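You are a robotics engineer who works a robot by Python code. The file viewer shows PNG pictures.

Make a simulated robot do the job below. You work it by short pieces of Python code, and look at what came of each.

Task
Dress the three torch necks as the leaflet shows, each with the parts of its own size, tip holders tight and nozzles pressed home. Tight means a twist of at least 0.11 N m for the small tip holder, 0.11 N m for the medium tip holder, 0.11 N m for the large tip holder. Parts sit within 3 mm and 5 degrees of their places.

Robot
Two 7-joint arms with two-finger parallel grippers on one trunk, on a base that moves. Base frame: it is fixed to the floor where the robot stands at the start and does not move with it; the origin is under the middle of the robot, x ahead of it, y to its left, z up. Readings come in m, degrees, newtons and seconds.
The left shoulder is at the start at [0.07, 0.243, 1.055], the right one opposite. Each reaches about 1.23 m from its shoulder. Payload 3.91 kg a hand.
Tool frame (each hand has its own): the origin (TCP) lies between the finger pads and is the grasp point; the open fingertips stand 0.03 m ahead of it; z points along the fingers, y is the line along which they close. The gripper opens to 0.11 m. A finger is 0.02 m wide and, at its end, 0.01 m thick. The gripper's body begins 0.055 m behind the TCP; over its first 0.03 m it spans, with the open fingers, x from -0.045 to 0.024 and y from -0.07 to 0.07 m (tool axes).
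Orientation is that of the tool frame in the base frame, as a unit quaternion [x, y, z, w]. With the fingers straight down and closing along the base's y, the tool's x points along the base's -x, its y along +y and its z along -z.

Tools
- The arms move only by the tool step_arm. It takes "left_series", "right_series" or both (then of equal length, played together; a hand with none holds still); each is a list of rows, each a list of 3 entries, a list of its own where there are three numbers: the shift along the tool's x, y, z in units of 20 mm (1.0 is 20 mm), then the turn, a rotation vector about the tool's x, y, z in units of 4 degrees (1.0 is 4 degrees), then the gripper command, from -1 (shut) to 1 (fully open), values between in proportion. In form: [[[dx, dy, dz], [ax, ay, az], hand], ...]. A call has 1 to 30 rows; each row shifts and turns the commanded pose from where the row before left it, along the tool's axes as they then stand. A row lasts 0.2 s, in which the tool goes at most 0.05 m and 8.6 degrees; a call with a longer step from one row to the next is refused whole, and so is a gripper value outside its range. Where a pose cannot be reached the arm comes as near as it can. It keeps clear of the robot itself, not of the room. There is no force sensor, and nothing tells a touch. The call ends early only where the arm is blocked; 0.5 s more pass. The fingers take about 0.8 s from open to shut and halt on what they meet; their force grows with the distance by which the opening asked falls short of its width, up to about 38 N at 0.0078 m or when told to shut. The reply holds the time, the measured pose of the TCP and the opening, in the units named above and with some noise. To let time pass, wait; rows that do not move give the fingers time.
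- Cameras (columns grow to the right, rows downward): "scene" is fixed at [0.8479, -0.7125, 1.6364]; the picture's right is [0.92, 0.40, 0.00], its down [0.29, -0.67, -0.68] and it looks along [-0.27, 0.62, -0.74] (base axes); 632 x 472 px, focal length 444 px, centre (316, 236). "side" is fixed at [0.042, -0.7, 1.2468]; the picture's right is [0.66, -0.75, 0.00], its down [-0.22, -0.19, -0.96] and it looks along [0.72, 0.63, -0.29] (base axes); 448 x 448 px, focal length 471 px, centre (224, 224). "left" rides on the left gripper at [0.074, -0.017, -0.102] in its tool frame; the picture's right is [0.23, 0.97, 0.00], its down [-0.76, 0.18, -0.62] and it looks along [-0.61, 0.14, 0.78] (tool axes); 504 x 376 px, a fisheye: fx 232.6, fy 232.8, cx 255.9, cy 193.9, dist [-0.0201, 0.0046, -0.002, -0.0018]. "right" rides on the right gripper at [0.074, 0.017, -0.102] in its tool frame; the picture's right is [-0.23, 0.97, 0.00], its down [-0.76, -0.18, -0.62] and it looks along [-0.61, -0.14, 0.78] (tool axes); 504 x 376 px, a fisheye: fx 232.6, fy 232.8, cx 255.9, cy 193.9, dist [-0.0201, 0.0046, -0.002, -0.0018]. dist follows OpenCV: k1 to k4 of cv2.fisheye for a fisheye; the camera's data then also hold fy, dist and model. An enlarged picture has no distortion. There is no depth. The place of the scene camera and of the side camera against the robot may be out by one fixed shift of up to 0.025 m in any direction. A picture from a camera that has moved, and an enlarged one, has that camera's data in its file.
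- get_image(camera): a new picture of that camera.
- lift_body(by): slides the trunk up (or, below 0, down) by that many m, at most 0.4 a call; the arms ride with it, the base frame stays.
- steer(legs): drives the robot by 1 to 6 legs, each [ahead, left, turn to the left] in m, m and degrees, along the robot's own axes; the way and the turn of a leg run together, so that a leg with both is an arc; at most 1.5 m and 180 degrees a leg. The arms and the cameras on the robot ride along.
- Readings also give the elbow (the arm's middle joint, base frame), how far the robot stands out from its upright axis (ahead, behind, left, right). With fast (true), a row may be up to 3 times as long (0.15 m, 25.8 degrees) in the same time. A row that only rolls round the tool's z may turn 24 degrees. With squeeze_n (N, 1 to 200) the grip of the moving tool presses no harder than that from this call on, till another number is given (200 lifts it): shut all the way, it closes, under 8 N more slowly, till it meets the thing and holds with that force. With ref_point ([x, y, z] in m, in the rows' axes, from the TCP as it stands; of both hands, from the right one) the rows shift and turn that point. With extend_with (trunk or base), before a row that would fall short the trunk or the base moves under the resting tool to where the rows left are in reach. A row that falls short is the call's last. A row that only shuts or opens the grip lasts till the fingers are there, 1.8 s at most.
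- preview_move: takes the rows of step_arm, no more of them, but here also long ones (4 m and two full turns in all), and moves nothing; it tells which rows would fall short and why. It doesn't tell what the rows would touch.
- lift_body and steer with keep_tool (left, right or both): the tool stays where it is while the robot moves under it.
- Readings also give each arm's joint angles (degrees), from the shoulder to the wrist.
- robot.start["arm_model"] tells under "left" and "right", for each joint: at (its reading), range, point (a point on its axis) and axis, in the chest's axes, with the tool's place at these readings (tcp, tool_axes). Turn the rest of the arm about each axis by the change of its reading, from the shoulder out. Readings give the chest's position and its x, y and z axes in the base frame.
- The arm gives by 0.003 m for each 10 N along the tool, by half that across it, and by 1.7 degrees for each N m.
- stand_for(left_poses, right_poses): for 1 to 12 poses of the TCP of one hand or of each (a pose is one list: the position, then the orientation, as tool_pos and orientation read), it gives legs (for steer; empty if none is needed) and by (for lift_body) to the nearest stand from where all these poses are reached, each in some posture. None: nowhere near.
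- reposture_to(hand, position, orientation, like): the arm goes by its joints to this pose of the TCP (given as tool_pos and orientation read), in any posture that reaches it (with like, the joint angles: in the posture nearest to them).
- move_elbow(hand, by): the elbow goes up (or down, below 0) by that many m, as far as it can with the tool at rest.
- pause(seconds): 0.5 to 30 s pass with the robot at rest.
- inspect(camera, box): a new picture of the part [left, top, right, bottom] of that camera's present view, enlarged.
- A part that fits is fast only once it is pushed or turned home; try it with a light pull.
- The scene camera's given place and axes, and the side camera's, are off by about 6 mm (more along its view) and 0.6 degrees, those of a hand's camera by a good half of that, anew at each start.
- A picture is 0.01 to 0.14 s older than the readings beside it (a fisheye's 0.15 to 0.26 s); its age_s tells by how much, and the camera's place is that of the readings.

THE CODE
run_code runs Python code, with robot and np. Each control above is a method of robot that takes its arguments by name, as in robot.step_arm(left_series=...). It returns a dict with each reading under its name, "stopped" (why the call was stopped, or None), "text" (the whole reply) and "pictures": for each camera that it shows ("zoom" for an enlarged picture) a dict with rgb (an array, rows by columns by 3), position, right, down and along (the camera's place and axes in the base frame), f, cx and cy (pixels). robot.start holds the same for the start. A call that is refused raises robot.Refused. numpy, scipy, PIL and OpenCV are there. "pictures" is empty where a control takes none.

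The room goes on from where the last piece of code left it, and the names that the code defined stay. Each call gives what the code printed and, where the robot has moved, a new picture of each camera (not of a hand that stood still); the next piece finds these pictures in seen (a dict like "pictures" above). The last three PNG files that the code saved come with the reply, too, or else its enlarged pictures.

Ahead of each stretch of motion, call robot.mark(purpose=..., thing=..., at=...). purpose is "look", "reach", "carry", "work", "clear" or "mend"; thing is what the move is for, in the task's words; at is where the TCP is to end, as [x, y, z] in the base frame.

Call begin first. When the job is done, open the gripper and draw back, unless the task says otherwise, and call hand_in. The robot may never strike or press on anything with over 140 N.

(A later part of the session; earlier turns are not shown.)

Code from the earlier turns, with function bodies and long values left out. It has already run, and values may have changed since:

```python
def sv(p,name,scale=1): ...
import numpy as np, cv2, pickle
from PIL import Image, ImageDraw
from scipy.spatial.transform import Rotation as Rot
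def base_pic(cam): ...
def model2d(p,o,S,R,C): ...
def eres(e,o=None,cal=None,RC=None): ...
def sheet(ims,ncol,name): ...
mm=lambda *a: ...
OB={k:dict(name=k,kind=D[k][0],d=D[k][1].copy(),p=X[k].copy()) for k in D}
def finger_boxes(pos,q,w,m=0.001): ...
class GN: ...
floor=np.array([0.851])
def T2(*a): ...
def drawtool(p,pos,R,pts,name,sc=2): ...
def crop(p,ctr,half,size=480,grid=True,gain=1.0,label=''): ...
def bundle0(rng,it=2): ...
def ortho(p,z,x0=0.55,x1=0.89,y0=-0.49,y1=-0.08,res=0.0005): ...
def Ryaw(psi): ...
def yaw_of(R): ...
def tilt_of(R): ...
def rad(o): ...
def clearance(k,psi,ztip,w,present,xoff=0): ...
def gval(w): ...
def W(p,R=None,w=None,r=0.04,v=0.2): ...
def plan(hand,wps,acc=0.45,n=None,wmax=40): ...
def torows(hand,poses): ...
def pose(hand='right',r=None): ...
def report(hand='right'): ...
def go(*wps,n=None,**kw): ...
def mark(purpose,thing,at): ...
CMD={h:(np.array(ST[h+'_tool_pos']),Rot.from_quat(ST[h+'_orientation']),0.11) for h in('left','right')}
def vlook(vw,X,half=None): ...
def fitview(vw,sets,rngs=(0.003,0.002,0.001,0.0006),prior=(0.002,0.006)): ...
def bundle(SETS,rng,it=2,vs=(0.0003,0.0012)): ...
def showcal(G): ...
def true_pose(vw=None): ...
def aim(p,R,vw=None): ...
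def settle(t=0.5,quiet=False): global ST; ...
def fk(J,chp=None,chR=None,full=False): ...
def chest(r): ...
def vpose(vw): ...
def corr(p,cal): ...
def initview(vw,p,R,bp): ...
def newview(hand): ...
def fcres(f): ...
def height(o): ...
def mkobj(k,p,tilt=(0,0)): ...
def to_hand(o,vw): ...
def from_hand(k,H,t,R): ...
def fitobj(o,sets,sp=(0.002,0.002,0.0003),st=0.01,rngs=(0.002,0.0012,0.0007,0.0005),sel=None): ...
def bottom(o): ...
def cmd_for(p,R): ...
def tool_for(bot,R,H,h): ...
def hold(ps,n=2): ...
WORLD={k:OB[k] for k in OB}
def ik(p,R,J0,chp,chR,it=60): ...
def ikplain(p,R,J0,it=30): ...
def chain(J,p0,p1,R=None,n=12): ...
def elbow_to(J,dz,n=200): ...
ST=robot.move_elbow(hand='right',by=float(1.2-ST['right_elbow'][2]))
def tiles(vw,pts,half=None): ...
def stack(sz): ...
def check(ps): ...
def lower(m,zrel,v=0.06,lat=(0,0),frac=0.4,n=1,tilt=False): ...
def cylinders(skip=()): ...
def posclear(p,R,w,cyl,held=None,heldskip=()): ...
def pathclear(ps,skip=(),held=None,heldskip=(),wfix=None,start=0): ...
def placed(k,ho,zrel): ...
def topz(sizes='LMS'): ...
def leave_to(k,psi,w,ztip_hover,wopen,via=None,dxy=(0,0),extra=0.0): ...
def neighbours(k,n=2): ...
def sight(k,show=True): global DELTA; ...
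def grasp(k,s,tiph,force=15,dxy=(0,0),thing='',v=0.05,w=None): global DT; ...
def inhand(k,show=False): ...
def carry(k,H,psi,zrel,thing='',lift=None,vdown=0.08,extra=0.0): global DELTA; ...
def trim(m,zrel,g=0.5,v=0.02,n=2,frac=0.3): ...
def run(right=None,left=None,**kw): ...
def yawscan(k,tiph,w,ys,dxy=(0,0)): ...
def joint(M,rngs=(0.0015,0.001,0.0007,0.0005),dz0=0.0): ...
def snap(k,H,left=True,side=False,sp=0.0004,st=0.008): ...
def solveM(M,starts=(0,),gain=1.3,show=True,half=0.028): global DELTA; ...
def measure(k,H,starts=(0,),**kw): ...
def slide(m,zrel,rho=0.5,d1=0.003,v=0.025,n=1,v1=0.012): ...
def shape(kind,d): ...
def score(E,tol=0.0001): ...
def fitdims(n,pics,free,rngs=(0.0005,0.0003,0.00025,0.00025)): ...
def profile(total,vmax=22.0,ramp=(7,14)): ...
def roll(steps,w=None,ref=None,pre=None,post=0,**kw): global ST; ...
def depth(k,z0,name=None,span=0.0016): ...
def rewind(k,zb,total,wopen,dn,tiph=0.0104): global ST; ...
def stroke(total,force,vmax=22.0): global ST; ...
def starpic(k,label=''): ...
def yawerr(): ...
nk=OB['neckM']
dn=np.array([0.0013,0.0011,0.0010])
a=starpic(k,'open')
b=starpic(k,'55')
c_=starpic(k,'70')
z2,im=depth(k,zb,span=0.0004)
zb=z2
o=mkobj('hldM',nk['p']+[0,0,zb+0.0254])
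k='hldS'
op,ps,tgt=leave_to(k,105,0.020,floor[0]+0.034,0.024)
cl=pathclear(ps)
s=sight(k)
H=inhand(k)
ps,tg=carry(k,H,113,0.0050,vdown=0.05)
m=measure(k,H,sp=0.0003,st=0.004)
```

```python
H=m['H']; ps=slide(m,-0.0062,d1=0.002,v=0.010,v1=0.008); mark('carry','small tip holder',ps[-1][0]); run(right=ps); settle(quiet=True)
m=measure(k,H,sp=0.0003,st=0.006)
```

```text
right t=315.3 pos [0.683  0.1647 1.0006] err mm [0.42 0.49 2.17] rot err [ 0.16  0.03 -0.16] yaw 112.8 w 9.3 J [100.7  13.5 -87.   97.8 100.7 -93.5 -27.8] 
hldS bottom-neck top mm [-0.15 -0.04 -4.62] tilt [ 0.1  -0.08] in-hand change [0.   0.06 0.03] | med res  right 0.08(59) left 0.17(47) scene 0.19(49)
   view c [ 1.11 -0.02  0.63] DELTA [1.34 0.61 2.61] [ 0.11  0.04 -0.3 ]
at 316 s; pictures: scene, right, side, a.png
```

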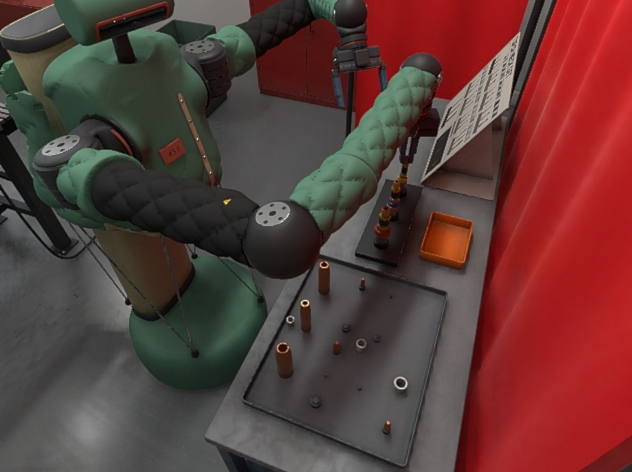

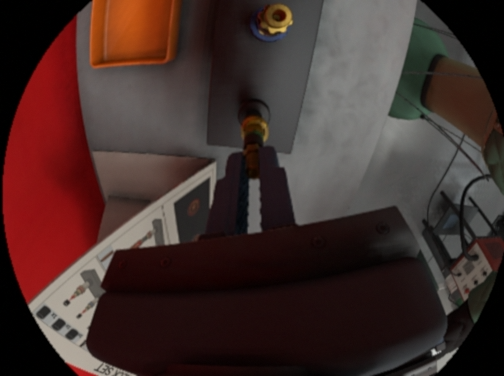

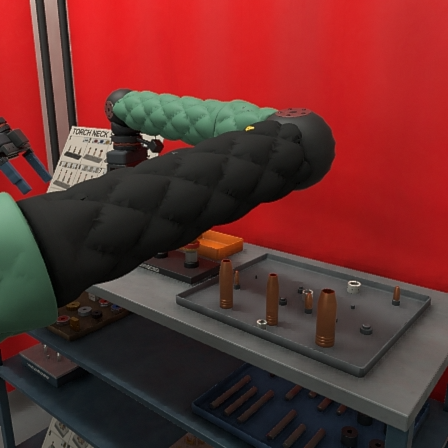

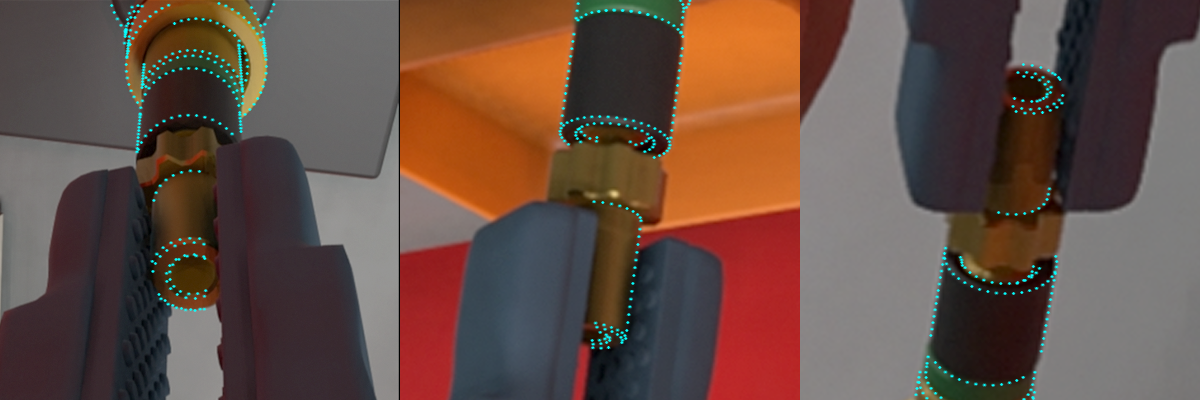

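```python
H=m['H']; nk=OB['neckS']
t=robot.preview_move(right_series=[[[0,0,0],[0,0,5.0],-1]]*9+[[[0,0,0],[0,0,3.2],-1]]+[[[0,0,0],[0,0,-5.0],-1]]*16)['text']; print(t); assert 'every row' in t
mark('work','small tip holder',m['t'])
c=CMD['right']; run(right=[(c[0]+[0,0,-0.001],c[1]*Rot.from_euler('z',5,degrees=True),0.0)],quiet=True)
roll(profile(188,ramp=(10,16)),ref=H[0])
z0=m['off'][2]; zb,im=depth(k,z0-0.0004,span=0.0008); ims=[im]; print('depth',zb,zb-z0)
assert z0-zb>0.0001
dn=np.array([0.0014,0.0008,0.0010])
for i in range(4):
    mark('work','small tip holder',nk['p']+[0,0,zb+0.0404])
    rewind(k,zb-0.0002,322,0.022,dn); stroke(322,24)
    z2,im=depth(k,zb-0.0007,span=0.0008); ims.append(im); print('depth',z2,z2-zb); adv=zb-z2; zb=z2
    if adv<0.00035: break
sheet(ims,5,'a.png')
```

```text
every row is in reach
right t=319.0 pos [0.6843 0.1656 1.0005] err mm [2.01 1.31 3.07] rot err [ 0.07  0.09 -0.02] yaw -80.0 w 9.3 J [ 113.8   12.3 -102.4   97.8  112.   -80.1  161. ] 
depth -0.005268777237417699 -0.0006517117946386319
right t=323.2 pos [0.6838 0.1662 1.0001] err mm [1.33 2.06 1.83] rot err [0.14 0.22 0.01] yaw -118.0 w 21.5 J [  95.6   12.9  -81.3   97.7   96.7  -98.8 -156.3] 
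right t=328.0 pos [0.6842 0.1664 0.998 ] err mm [ 1.73  2.26 -0.27] rot err [ 0.06  0.25 -0.02] yaw -80.0 w 9.5 J [ 113.5   12.4 -102.    97.6  112.   -80.6  161.1] 
depth -0.005928168465018868 -0.0006593912276011693
right t=332.3 pos [0.6838 0.1652 0.9998] err mm [1.33 1.06 2.19] rot err [-0.28  0.24  0.1 ] yaw -117.9 w 21.8 J [  95.9   12.9  -81.6   97.7   96.8  -98.9 -156.3] 
right t=336.7 pos [0.6836 0.1655 0.9981] err mm [1.13 1.36 0.49] rot err [ 0.15  0.18 -0.43] yaw -80.4 w 9.5 J [ 112.8   12.6 -101.3   97.9  111.1  -81.   161.8] 
depth -0.006553818711305004 -0.0006256502462861357
right t=340.9 pos [0.6848 0.1665 0.9973] err mm [2.33 2.36 0.32] rot err [-0.28  0.24  0.01] yaw -118.0 w 21.6 J [  95.5   12.7  -81.2   97.5   96.5  -99.2 -156.3] 
right t=345.5 pos [0.6838 0.1663 0.9966] err mm [ 1.33  2.16 -0.38] rot err [ 0.15  0.18 -0.02] yaw -80.0 w 9.5 J [ 112.4   12.6 -101.1   98.   110.9  -81.1  161.8] 
depth -0.007235559228071731 -0.0006817405167667268
right t=349.9 pos [0.6844 0.1642 0.998 ] err mm [1.93 0.06 1.7 ] rot err [-0.35 -0.08 -0.25] yaw -118.2 w 22.3 J [  95.6   12.9  -81.4   97.8   96.4  -98.8 -156.1] 
right t=354.5 pos [0.6848 0.1657 0.9964] err mm [2.33 1.56 0.1 ] rot err [-0.18  0.15 -0.18] yaw -80.2 w 9.8 J [ 112.1   12.6 -100.5   97.6  110.6  -82.   161.8] 
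depth -0.007966530019241969 -0.0007309707911702379
at 355 s; pictures: scene, right, side, a.png
```

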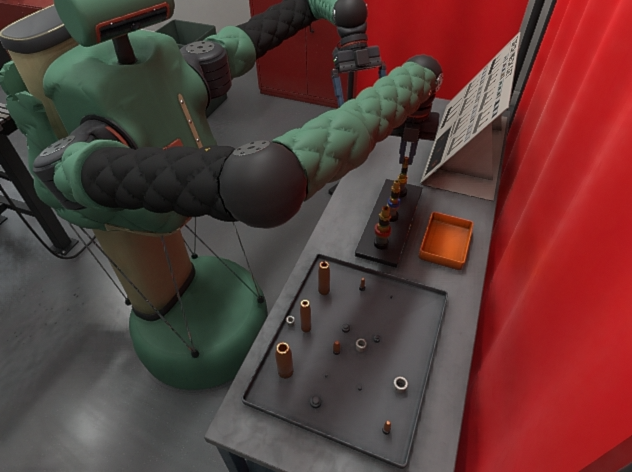

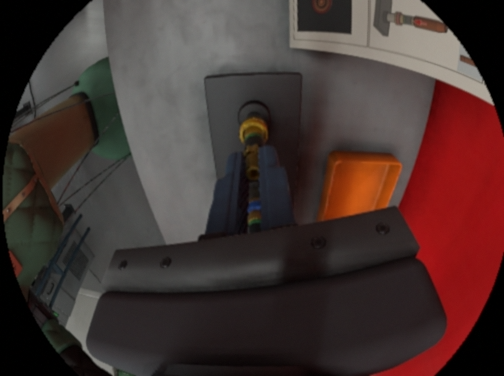

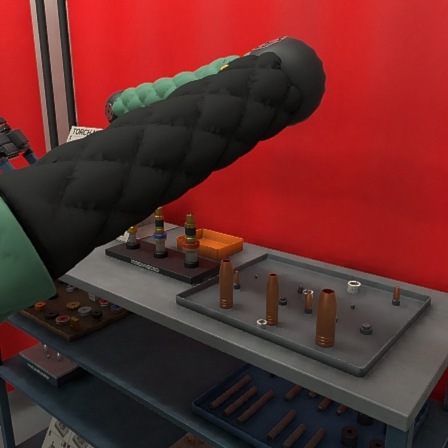

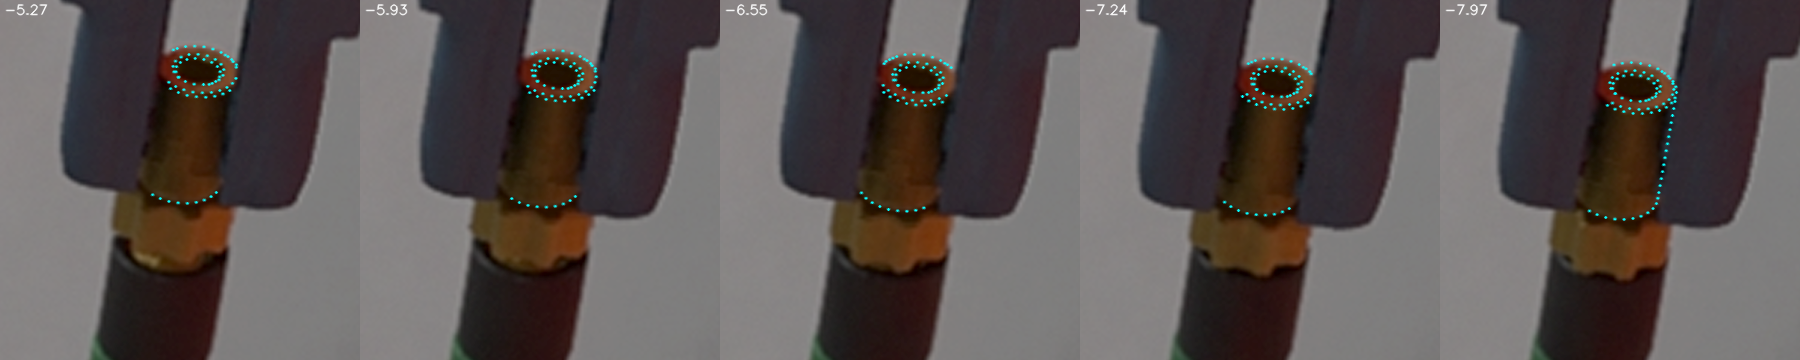

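```python
mark('work','small tip holder',nk['p']+[0,0,zb+0.0325])
rewind(k,zb,265,0.025,dn,tiph=0.0025); a=starpic(k,'open')
stroke(65,200,vmax=14); print(yawerr()); b=starpic(k,'65')
roll([7.5,7.5]); print(yawerr()); c_=starpic(k,'80')
sheet([a,b,c_],3,'a.png')
```

```text
right t=358.3 pos [0.6841 0.1665 0.9902] err mm [1.63 2.36 2.33] rot err [-0.12  0.11 -0.07] yaw -175.1 w 24.5 J [ 96.9  13.1 -83.8  97.9  97.4 -96.6 -99.3] 
right t=360.7 pos [0.6822 0.1662 0.989 ] err mm [-0.27  2.06  1.13] rot err [-0.26  0.02  0.41] yaw 120.4 w 13.2 J [ 99.2  13.3 -86.5  98.1  99.1 -94.2 -35. ] 
(np.float64(0.3235489136591055), np.float64(0.4107649073556784))
right t=361.5 pos [0.6838 0.1646 0.9888] err mm [1.33 0.46 0.93] rot err [ 0.02 -0.16 -0.05] yaw 105.0 w 13.8 J [100.2  13.5 -87.4  98.2  99.9 -93.1 -19.8] 
(np.float64(-0.15703460797994562), np.float64(-0.04634373433734981))
at 362 s; pictures: scene, right, side, a.png
```

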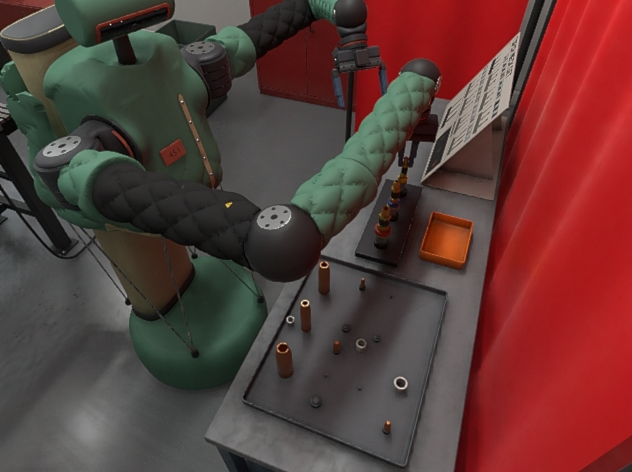

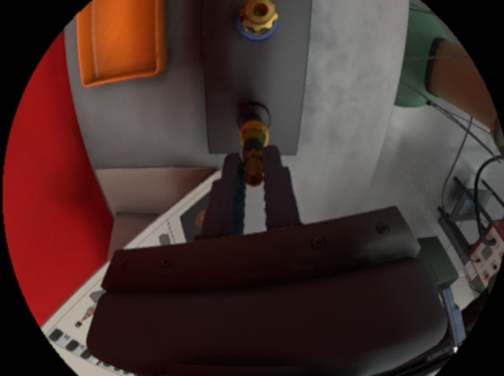

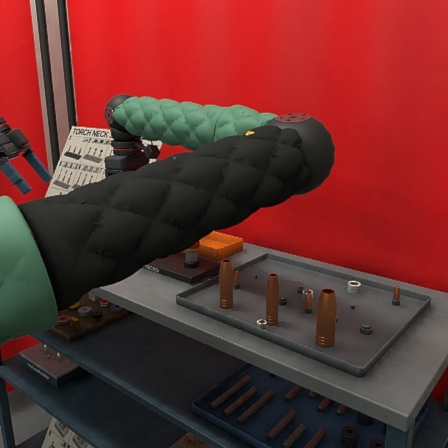

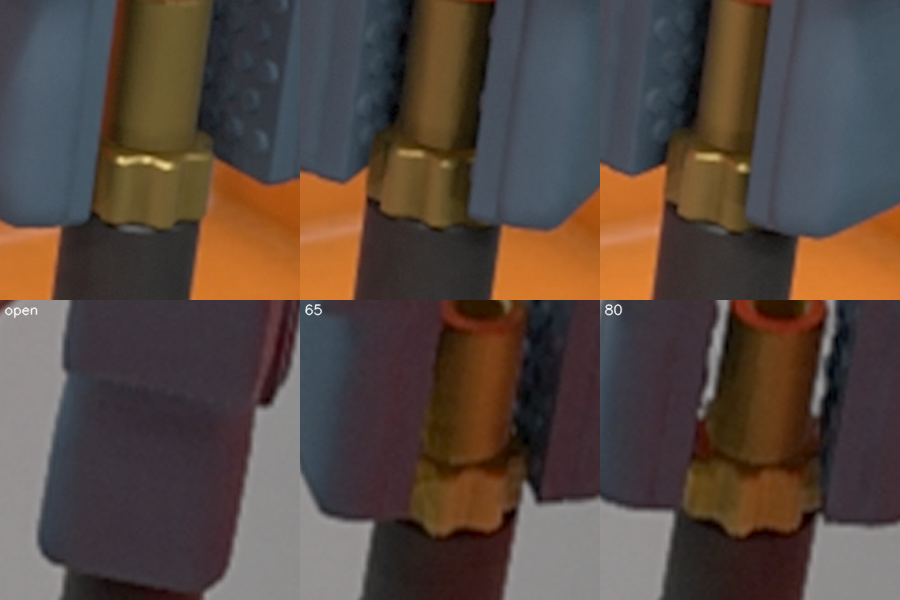

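```python
o=mkobj('hldS',nk['p']+[0,0,-0.0080+0.0254]); o['on']=True; WORLD['hldS']=o
k='difL'; DT=[np.array([0.0005,0.0,0.0005]),Rot.identity()]
yawscan(k,0.005,0.034,range(80,130,10))
op,ps,tgt=leave_to(k,110,0.034,floor[0]+0.024,0.026)
cl=pathclear(ps); check(op+ps); assert cl>0.002
mark('clear','small tip holder',CMD['right'][0]); run(right=op,quiet=True)
mark('reach','large diffuser',tgt); run(right=ps); settle(quiet=True)
s=sight(k)
vL=newview('left'); sv(vlook(vL,OB['neckM']['p']-[0,0,0.02],55),'c.png',1.6)
```

```text
difL [(80, np.float64(11.4)), (90, np.float64(12.6)), (100, np.float64(11.6)), (110, np.float64(11.0)), (120, np.float64(11.4))]
clear: hldS/finger 3.7@0, difL/finger 7.7@19, hldL/finger 16.4@7, hldM/finger 22.7@5, hldL/upfinger 41.4@8 | rows 21
right t=366.8 pos [ 0.8245 -0.3359  0.9093] err mm [0.22 0.19 1.62] rot err [ 0.03 -0.16 -0.3 ] yaw 109.7 w 34.9 J [ 92.5  52.8 -88.3  95.9  91.7 -93.  -66.5] 
difL tool-part xy mm [-0.73  0.7 ] tips over floor 24.9 tilt [-0.07 -0.11] part shift [-0.03 -0.01  0.03] view c [ 0.17 -0.09  0.43] DELTA [-0.23  0.7   1.41] [ 0.11 -0.07 -0.36] ['difL', 'tipM', 'difM']
at 367 s; pictures: scene, right, side, a.png, c.png
```

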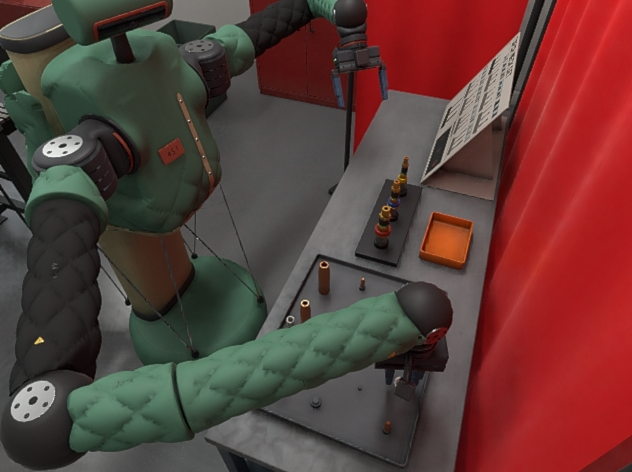

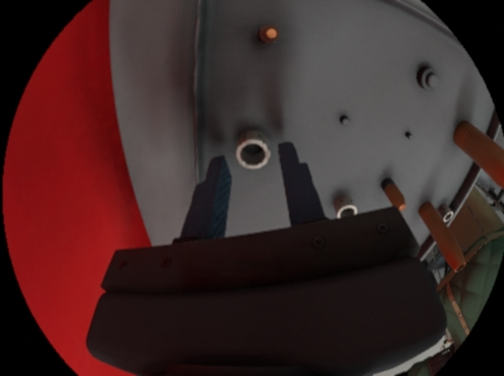

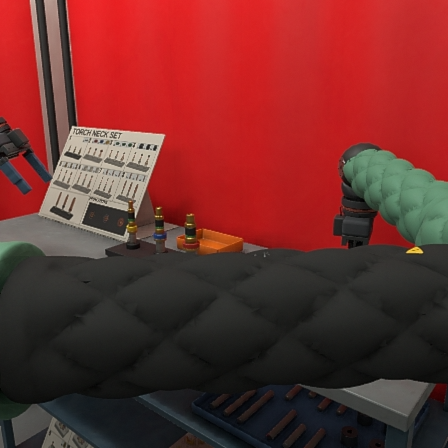

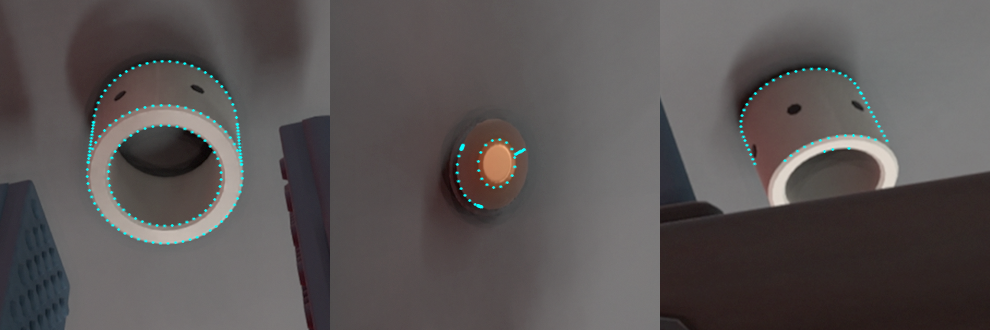

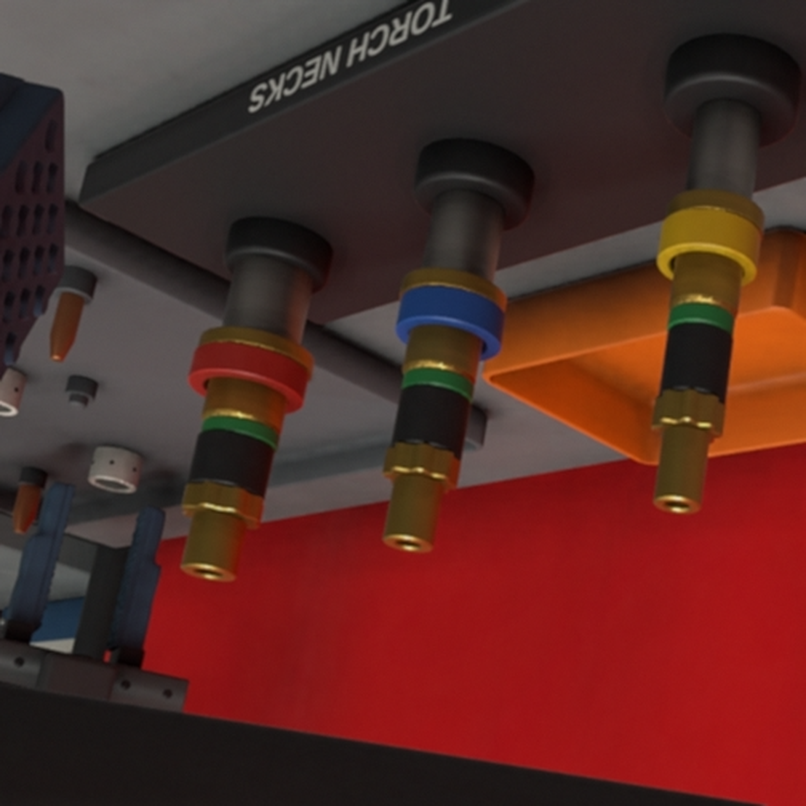

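```python
DT=[np.array([0.0003,0.0004,0.0008]),Rot.identity()]
grasp(k,s,0.0055,force=12,thing='large diffuser')
H=inhand(k); assert abs(ST['right_gripper_width']-2*rad(OB[k]))<0.003 and abs(H[0][1])<0.0007
DN=[np.array([0.0013,0.0009,0.0009]),Rot.identity()]
ps,tg=carry(k,H,113,0.0222,vdown=0.05)
mark('carry','large diffuser',tg); run(right=ps); settle(quiet=True)
m=measure(k,H,sp=0.0003,st=0.005)
for n in('hldL','hldM','hldS'): print(n,np.round((WORLD[n]['p']-OB['neck'+n[-1]]['p'])*1000,2))
```

```text
clear: wall 11.4@1, peg/finger 41.1@0 | rows 3
right t=369.7 pos [ 0.8271 -0.3356  0.8901] err mm [2.49 0.98 1.4 ] rot err [-0.03  0.16 -0.3 ] yaw 109.7 w 23.1 J [ 92.5  52.6 -90.   95.4  91.5 -91.6 -66.8] 
difL in hand [-0.59  0.1  19.38] axis [0.02 0.17] bottom beyond tips 5.5 shift [1.45 0.68 0.09] w 23.1 d 24.0
clear: hldL/finger 10.3@15, wall 14.6@1, peg/upfinger 46.9@1, peg/finger 47.5@2, difM/finger 56.5@3 | rows 17
right t=373.5 pos [ 0.6913 -0.0251  1.0216] err mm [1.65 1.17 0.49] rot err [ 0.09  0.35 -0.41] yaw 112.6 w 23.1 J [100.9  32.5 -85.2 108.4 102.  -96.8 -35.6] 
difL bottom-neck top mm [ 0.75  0.48 21.05] tilt [ 0.06 -0.1 ] in-hand change [-0.01  0.01 -0.02] | med res  right 0.03(129) right 0.03(18) right 0.05(104) left 0.26(130) scene 0.15(119)
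   view c [ 0.25 -0.28 -0.34] DELTA [ 2.19  1.35 -0.27] [ 0.05  0.2  -0.35]
hldL [-0.11  0.11 17.6 ]
hldM [ 0.06 -0.23 17.27]
hldS [ 0.14 -0.14 17.53]
at 374 s; pictures: scene, right, side, b.png, a.png
```

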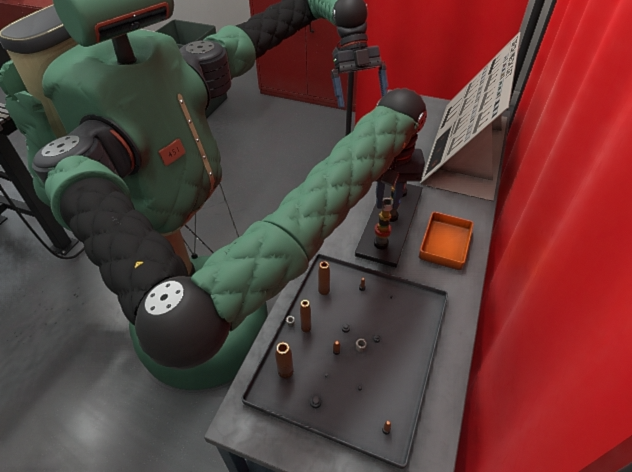

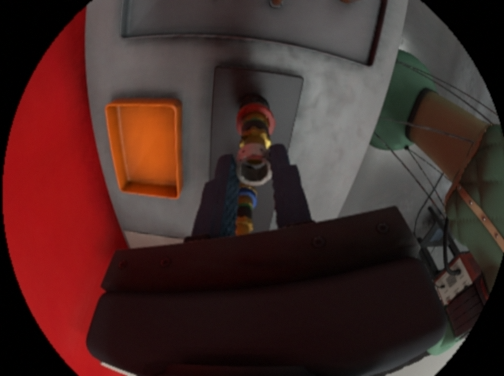

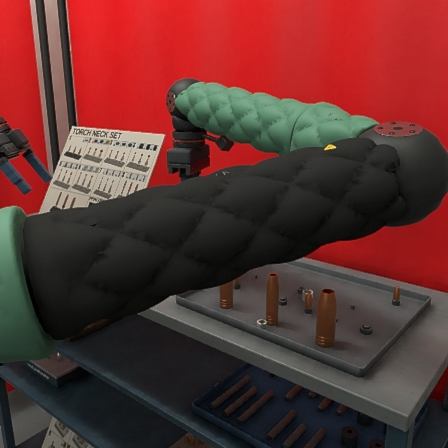

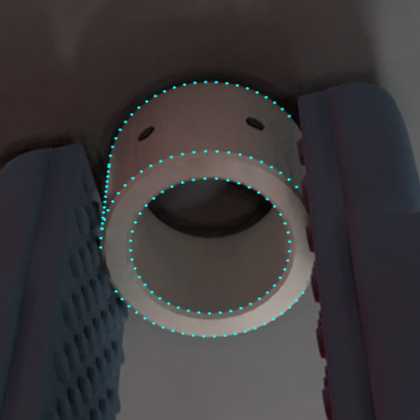

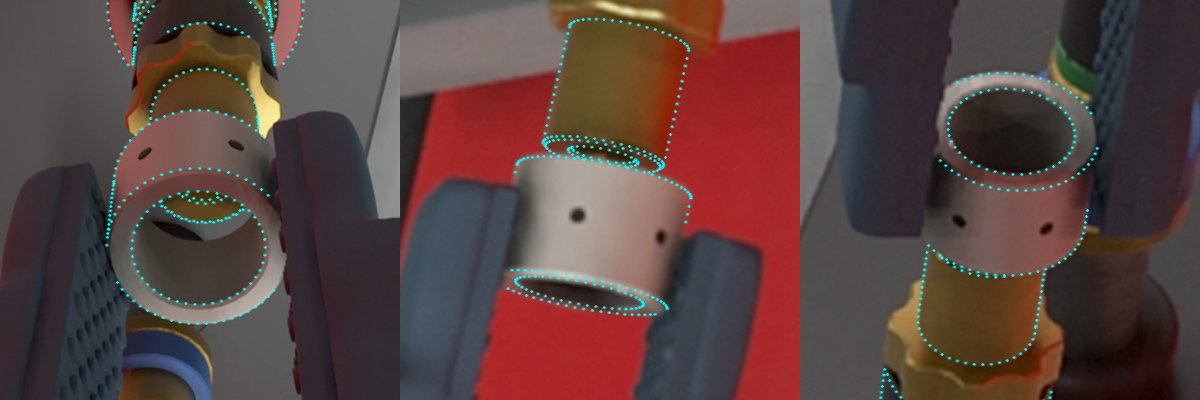

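```python
DM=np.array([0.0013,0.0011,0.0011])
def insert(m,z1,z2,thing,d1=0.0012,v=0.025,lim=0.0028):
    ps=slide(m,z1,d1=d1,v=0.012,v1=0.008,n=0); mark('carry',thing,ps[-1][0]+[0,0,z2-z1]); run(right=ps)
    lag=pose()[0][2]-CMD['right'][0][2]-DM[2]
    if lag>lim: print('HELD UP',lag); settle(quiet=True); return False
    run(right=hold(plan('right',[W(CMD['right'][0]+[0,0,z2-z1],v=v)]),1)); settle(quiet=True); return True
H=m['H']; ok=insert(m,0.0120,-0.0005,'large diffuser')
m=measure(k,H,sp=0.0003,st=0.006)
```

```text
right t=375.4 pos [ 0.6915 -0.0257  1.0123] err mm [2.15 0.92 0.92] rot err [ 0.09  0.35 -0.41] yaw 112.6 w 23.1 J [100.3  32.7 -85.5 108.8 101.4 -96.4 -35.5] 
right t=376.3 pos [ 0.6907 -0.0247  1.0017] err mm [1.35 1.92 2.82] rot err [ 0.03  0.25 -0.41] yaw 112.6 w 23.1 J [ 99.6  32.7 -85.8 109.2 100.6 -95.9 -35.3] 
difL bottom-neck top mm [-0.06  0.57  1.24] tilt [ 0.01 -0.36] in-hand change [ 0.27  0.08 -0.38] | med res  right 0.03(98) right 0.04(29) right 0.07(42) left 0.41(73) scene 0.08(79)
   view c [-0.2  -0.11 -0.48] DELTA [1.66 2.   1.78] [ 0.07  0.24 -0.33]
at 377 s; pictures: scene, right, side, a.png
```

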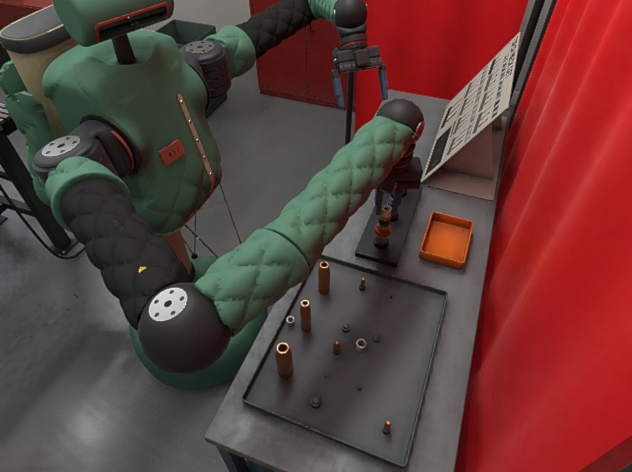

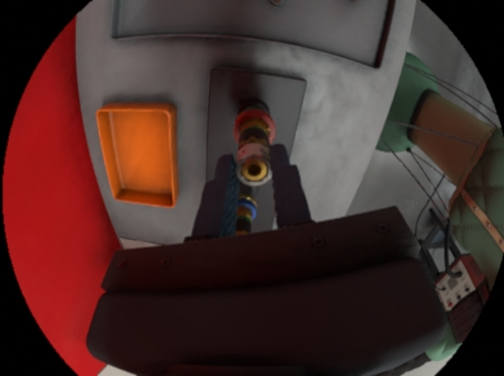

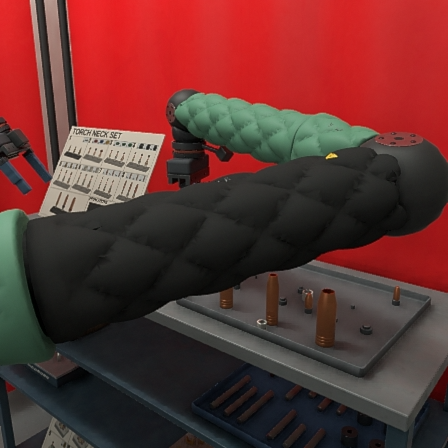

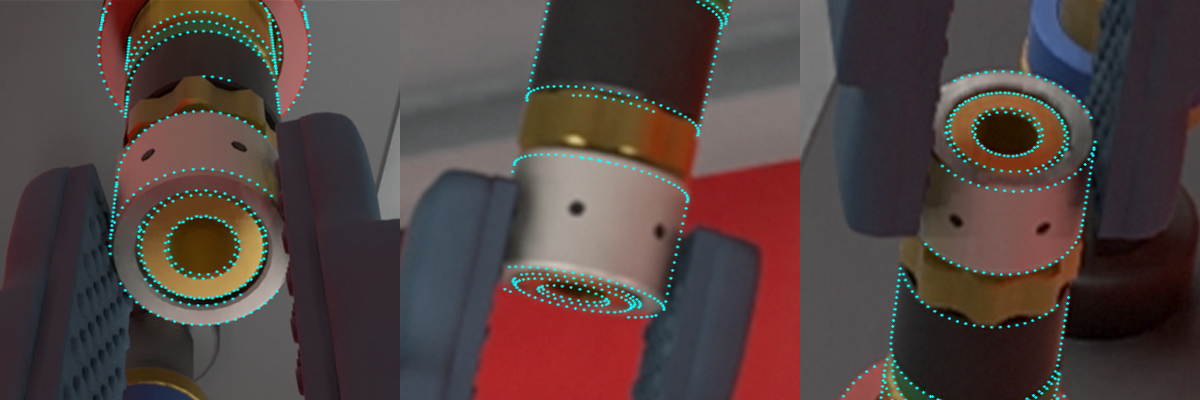

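```python
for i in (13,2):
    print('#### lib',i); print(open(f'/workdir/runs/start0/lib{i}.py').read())
for n,o in OB.items(): print(n,o['kind'],np.round(o['p'],4),np.round(np.array(o['d'])*1000,2))
```

```text
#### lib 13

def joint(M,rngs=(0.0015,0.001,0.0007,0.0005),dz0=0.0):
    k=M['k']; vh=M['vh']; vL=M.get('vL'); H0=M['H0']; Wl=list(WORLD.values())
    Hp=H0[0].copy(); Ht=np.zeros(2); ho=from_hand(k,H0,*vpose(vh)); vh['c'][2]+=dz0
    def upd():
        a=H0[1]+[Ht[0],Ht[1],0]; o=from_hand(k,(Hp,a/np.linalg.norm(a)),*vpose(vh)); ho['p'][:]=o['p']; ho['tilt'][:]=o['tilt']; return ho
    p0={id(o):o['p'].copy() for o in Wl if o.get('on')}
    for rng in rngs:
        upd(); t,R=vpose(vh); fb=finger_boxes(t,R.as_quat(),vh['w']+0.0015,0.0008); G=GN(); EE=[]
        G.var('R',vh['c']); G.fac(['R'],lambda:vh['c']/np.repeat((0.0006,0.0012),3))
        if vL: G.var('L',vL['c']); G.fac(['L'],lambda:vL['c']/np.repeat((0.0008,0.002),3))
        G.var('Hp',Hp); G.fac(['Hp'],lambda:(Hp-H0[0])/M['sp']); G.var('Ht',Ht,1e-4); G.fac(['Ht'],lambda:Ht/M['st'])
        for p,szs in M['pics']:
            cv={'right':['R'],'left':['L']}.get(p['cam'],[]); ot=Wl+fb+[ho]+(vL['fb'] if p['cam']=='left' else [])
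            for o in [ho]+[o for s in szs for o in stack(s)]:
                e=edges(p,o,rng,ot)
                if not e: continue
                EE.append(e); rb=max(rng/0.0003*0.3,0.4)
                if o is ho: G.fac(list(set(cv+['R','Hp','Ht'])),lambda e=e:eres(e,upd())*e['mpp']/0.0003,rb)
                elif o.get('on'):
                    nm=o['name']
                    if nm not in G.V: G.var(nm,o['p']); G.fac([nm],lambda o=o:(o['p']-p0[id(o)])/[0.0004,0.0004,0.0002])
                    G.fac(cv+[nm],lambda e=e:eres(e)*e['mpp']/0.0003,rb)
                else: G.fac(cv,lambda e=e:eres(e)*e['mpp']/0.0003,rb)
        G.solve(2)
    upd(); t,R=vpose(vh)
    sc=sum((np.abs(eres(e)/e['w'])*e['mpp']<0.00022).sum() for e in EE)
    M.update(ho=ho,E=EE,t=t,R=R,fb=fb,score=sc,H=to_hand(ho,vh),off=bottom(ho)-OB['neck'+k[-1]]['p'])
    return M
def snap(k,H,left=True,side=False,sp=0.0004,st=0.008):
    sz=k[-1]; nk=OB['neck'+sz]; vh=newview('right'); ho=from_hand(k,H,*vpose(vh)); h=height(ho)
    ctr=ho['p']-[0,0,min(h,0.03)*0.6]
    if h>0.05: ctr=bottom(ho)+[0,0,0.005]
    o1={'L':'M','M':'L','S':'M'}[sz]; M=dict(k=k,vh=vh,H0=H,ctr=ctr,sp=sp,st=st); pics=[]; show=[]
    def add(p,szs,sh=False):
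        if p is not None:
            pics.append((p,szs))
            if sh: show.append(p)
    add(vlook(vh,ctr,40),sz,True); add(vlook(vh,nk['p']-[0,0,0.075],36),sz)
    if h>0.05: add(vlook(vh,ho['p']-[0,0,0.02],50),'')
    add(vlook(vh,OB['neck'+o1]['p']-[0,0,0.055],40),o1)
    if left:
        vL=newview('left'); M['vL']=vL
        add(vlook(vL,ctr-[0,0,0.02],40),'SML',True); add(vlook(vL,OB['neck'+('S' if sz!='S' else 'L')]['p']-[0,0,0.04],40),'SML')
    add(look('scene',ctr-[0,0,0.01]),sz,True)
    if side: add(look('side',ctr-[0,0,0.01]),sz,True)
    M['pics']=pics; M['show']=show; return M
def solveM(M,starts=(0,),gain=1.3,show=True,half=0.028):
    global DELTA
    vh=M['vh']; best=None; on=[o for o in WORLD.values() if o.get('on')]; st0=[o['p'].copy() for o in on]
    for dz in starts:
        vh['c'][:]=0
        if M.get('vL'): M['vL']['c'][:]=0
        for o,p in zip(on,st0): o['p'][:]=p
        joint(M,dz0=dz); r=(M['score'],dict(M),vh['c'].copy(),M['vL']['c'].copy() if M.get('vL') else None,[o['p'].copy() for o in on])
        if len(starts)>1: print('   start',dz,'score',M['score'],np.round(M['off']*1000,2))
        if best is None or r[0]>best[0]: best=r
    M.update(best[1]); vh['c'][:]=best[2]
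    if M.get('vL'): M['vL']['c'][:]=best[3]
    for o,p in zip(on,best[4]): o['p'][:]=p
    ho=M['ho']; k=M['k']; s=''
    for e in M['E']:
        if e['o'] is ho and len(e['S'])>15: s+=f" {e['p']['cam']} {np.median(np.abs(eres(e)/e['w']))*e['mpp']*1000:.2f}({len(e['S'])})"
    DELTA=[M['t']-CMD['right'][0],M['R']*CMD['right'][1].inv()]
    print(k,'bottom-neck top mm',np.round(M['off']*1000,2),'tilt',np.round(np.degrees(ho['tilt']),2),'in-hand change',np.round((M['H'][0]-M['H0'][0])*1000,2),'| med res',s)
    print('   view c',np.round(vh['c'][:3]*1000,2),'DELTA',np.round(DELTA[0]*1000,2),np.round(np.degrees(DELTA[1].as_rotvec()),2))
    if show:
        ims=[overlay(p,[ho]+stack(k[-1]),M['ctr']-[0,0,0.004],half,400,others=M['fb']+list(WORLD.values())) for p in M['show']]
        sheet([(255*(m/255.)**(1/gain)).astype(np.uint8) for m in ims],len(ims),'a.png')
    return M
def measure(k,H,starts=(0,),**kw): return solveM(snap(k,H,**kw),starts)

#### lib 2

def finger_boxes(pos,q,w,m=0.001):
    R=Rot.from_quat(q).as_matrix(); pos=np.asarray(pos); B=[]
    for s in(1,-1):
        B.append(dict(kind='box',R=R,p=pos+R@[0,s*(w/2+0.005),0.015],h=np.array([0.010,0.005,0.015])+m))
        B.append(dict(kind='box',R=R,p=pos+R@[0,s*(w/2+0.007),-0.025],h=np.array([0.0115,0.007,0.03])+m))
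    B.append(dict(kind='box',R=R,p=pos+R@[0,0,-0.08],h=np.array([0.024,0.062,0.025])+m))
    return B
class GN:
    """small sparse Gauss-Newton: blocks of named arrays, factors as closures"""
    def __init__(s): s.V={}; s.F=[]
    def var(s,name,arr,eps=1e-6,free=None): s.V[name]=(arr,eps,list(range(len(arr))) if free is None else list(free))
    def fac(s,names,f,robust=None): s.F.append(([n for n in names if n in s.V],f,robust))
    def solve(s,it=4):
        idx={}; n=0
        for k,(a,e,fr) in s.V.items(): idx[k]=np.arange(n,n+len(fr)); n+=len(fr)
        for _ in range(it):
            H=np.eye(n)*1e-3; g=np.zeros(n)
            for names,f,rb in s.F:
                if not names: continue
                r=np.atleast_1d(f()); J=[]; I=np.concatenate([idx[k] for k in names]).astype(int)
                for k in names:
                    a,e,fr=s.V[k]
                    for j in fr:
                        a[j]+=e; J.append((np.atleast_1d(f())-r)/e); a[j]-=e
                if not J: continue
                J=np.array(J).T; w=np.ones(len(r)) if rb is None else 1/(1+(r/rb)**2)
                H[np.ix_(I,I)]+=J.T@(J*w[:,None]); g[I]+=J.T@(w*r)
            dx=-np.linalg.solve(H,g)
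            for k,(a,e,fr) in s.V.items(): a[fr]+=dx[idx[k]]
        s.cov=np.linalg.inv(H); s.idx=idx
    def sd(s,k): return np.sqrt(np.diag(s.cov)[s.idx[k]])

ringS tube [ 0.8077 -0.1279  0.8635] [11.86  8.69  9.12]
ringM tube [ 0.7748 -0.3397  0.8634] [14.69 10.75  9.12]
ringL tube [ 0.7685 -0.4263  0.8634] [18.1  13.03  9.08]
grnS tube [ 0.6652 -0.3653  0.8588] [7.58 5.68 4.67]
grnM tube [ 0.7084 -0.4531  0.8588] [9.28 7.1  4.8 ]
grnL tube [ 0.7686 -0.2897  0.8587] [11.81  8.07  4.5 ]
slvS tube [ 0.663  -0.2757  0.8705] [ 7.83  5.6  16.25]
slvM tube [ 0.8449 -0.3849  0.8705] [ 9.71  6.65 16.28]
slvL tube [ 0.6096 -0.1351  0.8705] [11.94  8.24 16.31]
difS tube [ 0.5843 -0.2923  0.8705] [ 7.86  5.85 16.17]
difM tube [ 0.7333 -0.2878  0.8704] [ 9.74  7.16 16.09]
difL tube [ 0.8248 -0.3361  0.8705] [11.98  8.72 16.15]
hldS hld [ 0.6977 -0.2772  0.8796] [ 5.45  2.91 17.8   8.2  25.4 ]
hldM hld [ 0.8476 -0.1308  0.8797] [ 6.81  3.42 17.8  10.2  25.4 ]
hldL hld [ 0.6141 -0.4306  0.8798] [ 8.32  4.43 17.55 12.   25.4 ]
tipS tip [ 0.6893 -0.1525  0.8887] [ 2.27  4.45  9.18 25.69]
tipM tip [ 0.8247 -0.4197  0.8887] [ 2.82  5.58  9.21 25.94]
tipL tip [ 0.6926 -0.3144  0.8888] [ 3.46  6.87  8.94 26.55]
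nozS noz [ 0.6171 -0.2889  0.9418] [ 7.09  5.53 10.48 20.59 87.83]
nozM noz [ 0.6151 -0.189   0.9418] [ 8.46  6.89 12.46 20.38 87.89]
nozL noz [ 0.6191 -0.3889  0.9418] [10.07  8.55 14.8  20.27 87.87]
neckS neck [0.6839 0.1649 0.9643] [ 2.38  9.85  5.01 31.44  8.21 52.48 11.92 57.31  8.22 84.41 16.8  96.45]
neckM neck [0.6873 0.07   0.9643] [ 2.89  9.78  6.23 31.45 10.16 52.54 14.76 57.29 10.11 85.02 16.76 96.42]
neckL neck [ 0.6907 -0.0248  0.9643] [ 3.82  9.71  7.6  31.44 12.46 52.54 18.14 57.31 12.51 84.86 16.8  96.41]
at 377 s; pictures: none, as the robot has not moved
```

```python
p=base_pic('scene'); Image.fromarray(p['rgb']).resize((1264,944),Image.LANCZOS).save('c.png')
m=measure(k,H)
print(CMD['right'][0],yaw_of(CMD['right'][1]),CMD['right'][2], ST['right_gripper_width'])
print([n for n,o in WORLD.items() if not o.get('on')])
import os; print(os.listdir('.'))
```

```text
difL bottom-neck top mm [-0.04  0.52  1.3 ] tilt [-0.45 -0.55] in-hand change [ 0.31  0.23 -0.48] | med res  right 0.05(101) right 0.05(29) right 0.12(46) left 0.29(69) scene 0.08(80)
   view c [-0.2  -0.13 -0.53] DELTA [1.67 1.98 1.73] [ 0.08  0.24 -0.33]
[ 0.6893 -0.0266  0.9989] 113.0 0.0 0.0231
['difS', 'difM', 'tipS', 'tipM', 'tipL', 'nozS', 'nozM', 'nozL', 'neckS', 'neckM', 'neckL']
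['now.json', 'lib13.py', '.link', 'lib9.py', 'lib3.py', '.new', 'lib12.py', 'a.png', 'lib4.py', '.mark', 'lib8.py', 'c.png', 'lib11.py', '.shown', 'lib10.py', 'lib6.py', 'lib0.py', 'lib15.py', 'lib14.py', 'lib2.py', 'printed.txt', 'lib5.py', 'lib7.py', 'pics', 'pic0.pkl', 'lib1.py', 'b.png']
at 377 s; pictures: c.png, a.png
```

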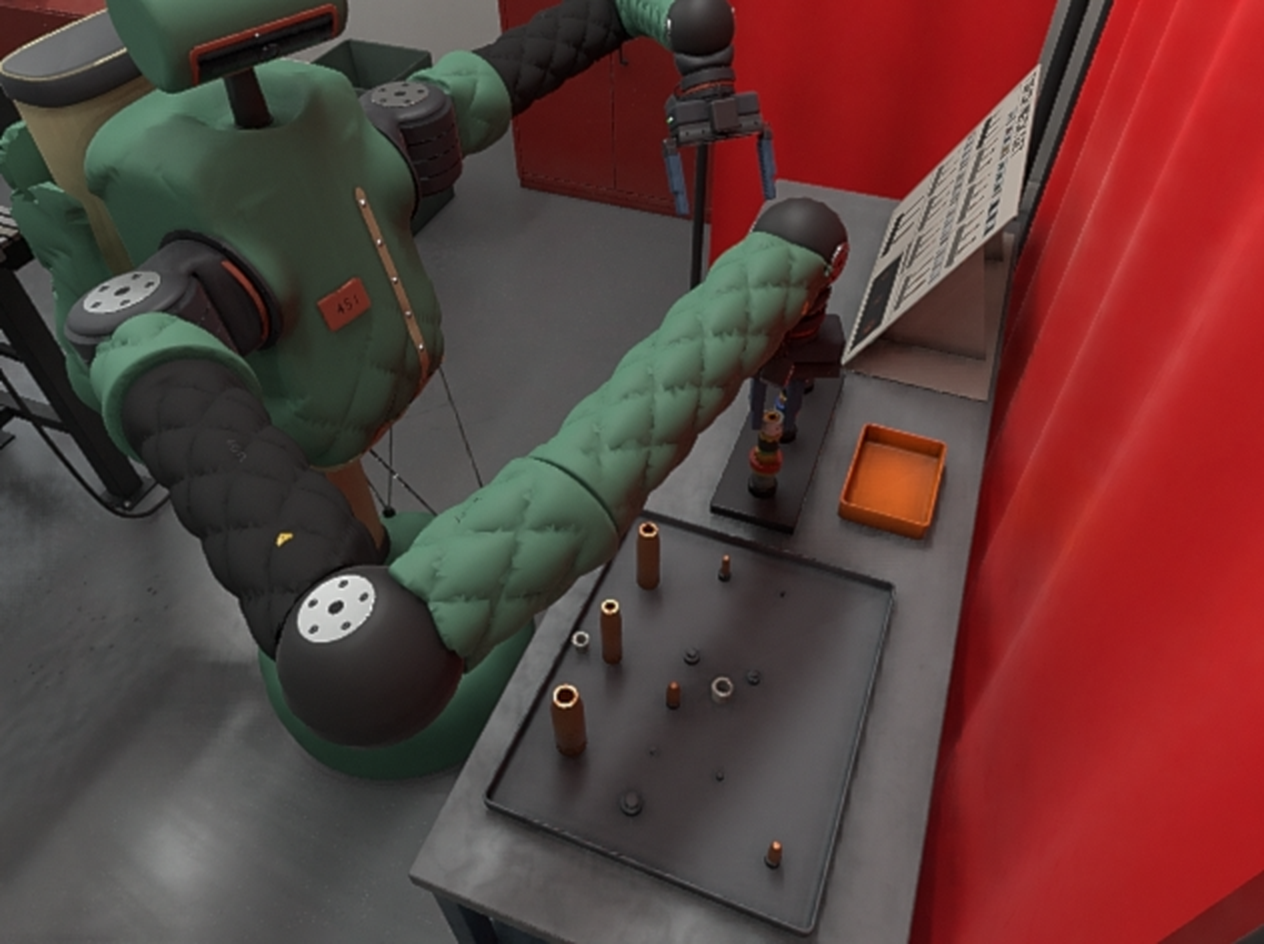

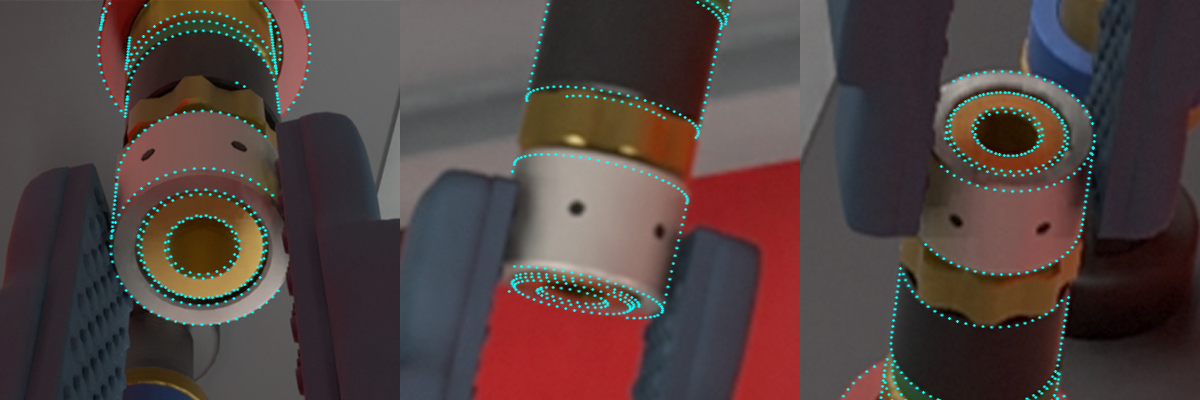

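```python
placed('difL',m['ho'],-0.0002)
k='difM'; yawscan(k,0.005,0.034,range(30,135,12))
op,ps,tgt=leave_to(k,101,0.034,floor[0]+0.030,0.034)
cl=pathclear(ps); check(op+ps); print(tgt,len(ps))
for q in ps[::2]: print(np.round(q[0],4),round(yaw_of(q[1]),1),round(q[2],4))
```

```text
difM [(30, np.float64(11.6)), (42, np.float64(11.5)), (54, np.float64(12.8)), (66, np.float64(12.1)), (78, np.float64(11.2)), (90, np.float64(8.8)), (102, np.float64(5.4)), (114, np.float64(0.4)), (126, np.float64(-0.1))]
clear: difL/finger 3.5@1, hldL/finger 7.0@1, tipL/finger 12.1@11, difL/upfinger 42.3@3, hldL/upfinger 50.6@3 | rows 14
[ 0.7333 -0.2878  0.9142] 14
[ 0.6893 -0.0266  1.0074] 113.0 0.034
[ 0.6957 -0.0649  1.0232] 111.2 0.034
[ 0.708  -0.1385  1.0018] 107.9 0.034
[ 0.7203 -0.2122  0.9804] 104.5 0.034
[ 0.7292 -0.2657  0.9638] 101.0 0.034
[ 0.7329 -0.2874  0.9337] 101.0 0.034
[ 0.733  -0.2882  0.9134] 101.0 0.034
at 377 s; pictures: scene, side
```

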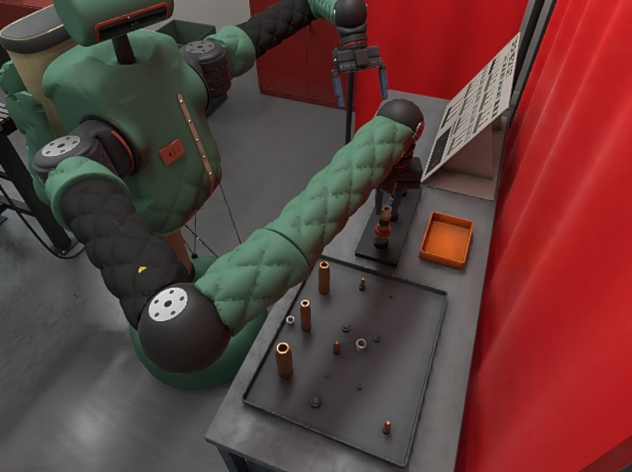

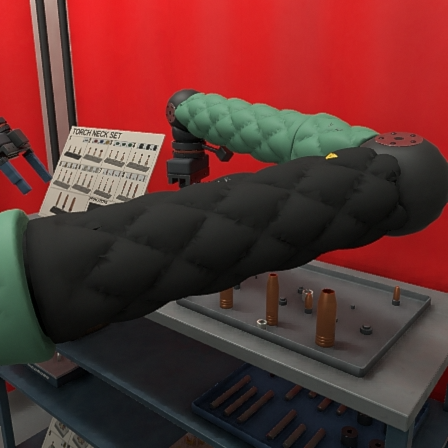

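```python
op,ps,tgt=leave_to(k,85,0.034,floor[0]+0.028,0.036)
cl=pathclear(ps); check(op+ps)
mark('clear','large diffuser',CMD['right'][0]); run(right=op,quiet=True)
mark('reach','medium diffuser',tgt); run(right=ps); settle(quiet=True); s=sight(k)
```

```text
clear: difL/finger 4.1@1, hldL/finger 7.5@1, difM/finger 11.7@12, tipL/finger 15.6@11, difL/upfinger 42.8@3 | rows 14
right t=380.6 pos [ 0.7341 -0.2867  0.9108] err mm [ 1.11  1.51 -0.58] rot err [0.09 0.24 0.06] yaw 85.1 w 33.8 J [ 95.1  55.8 -90.6 109.6  93.9 -92.2 -31.2] 
difM tool-part xy mm [1.46 0.87] tips over floor 26.7 tilt [ 0.19 -0.12] part shift [-0.   -0.01  0.01] view c [ 0.83 -0.54 -0.33] DELTA [ 1.76  1.27 -0.55] [0.12 0.19 0.06] ['difM', 'tipL']
at 381 s; pictures: scene, right, side, a.png
```

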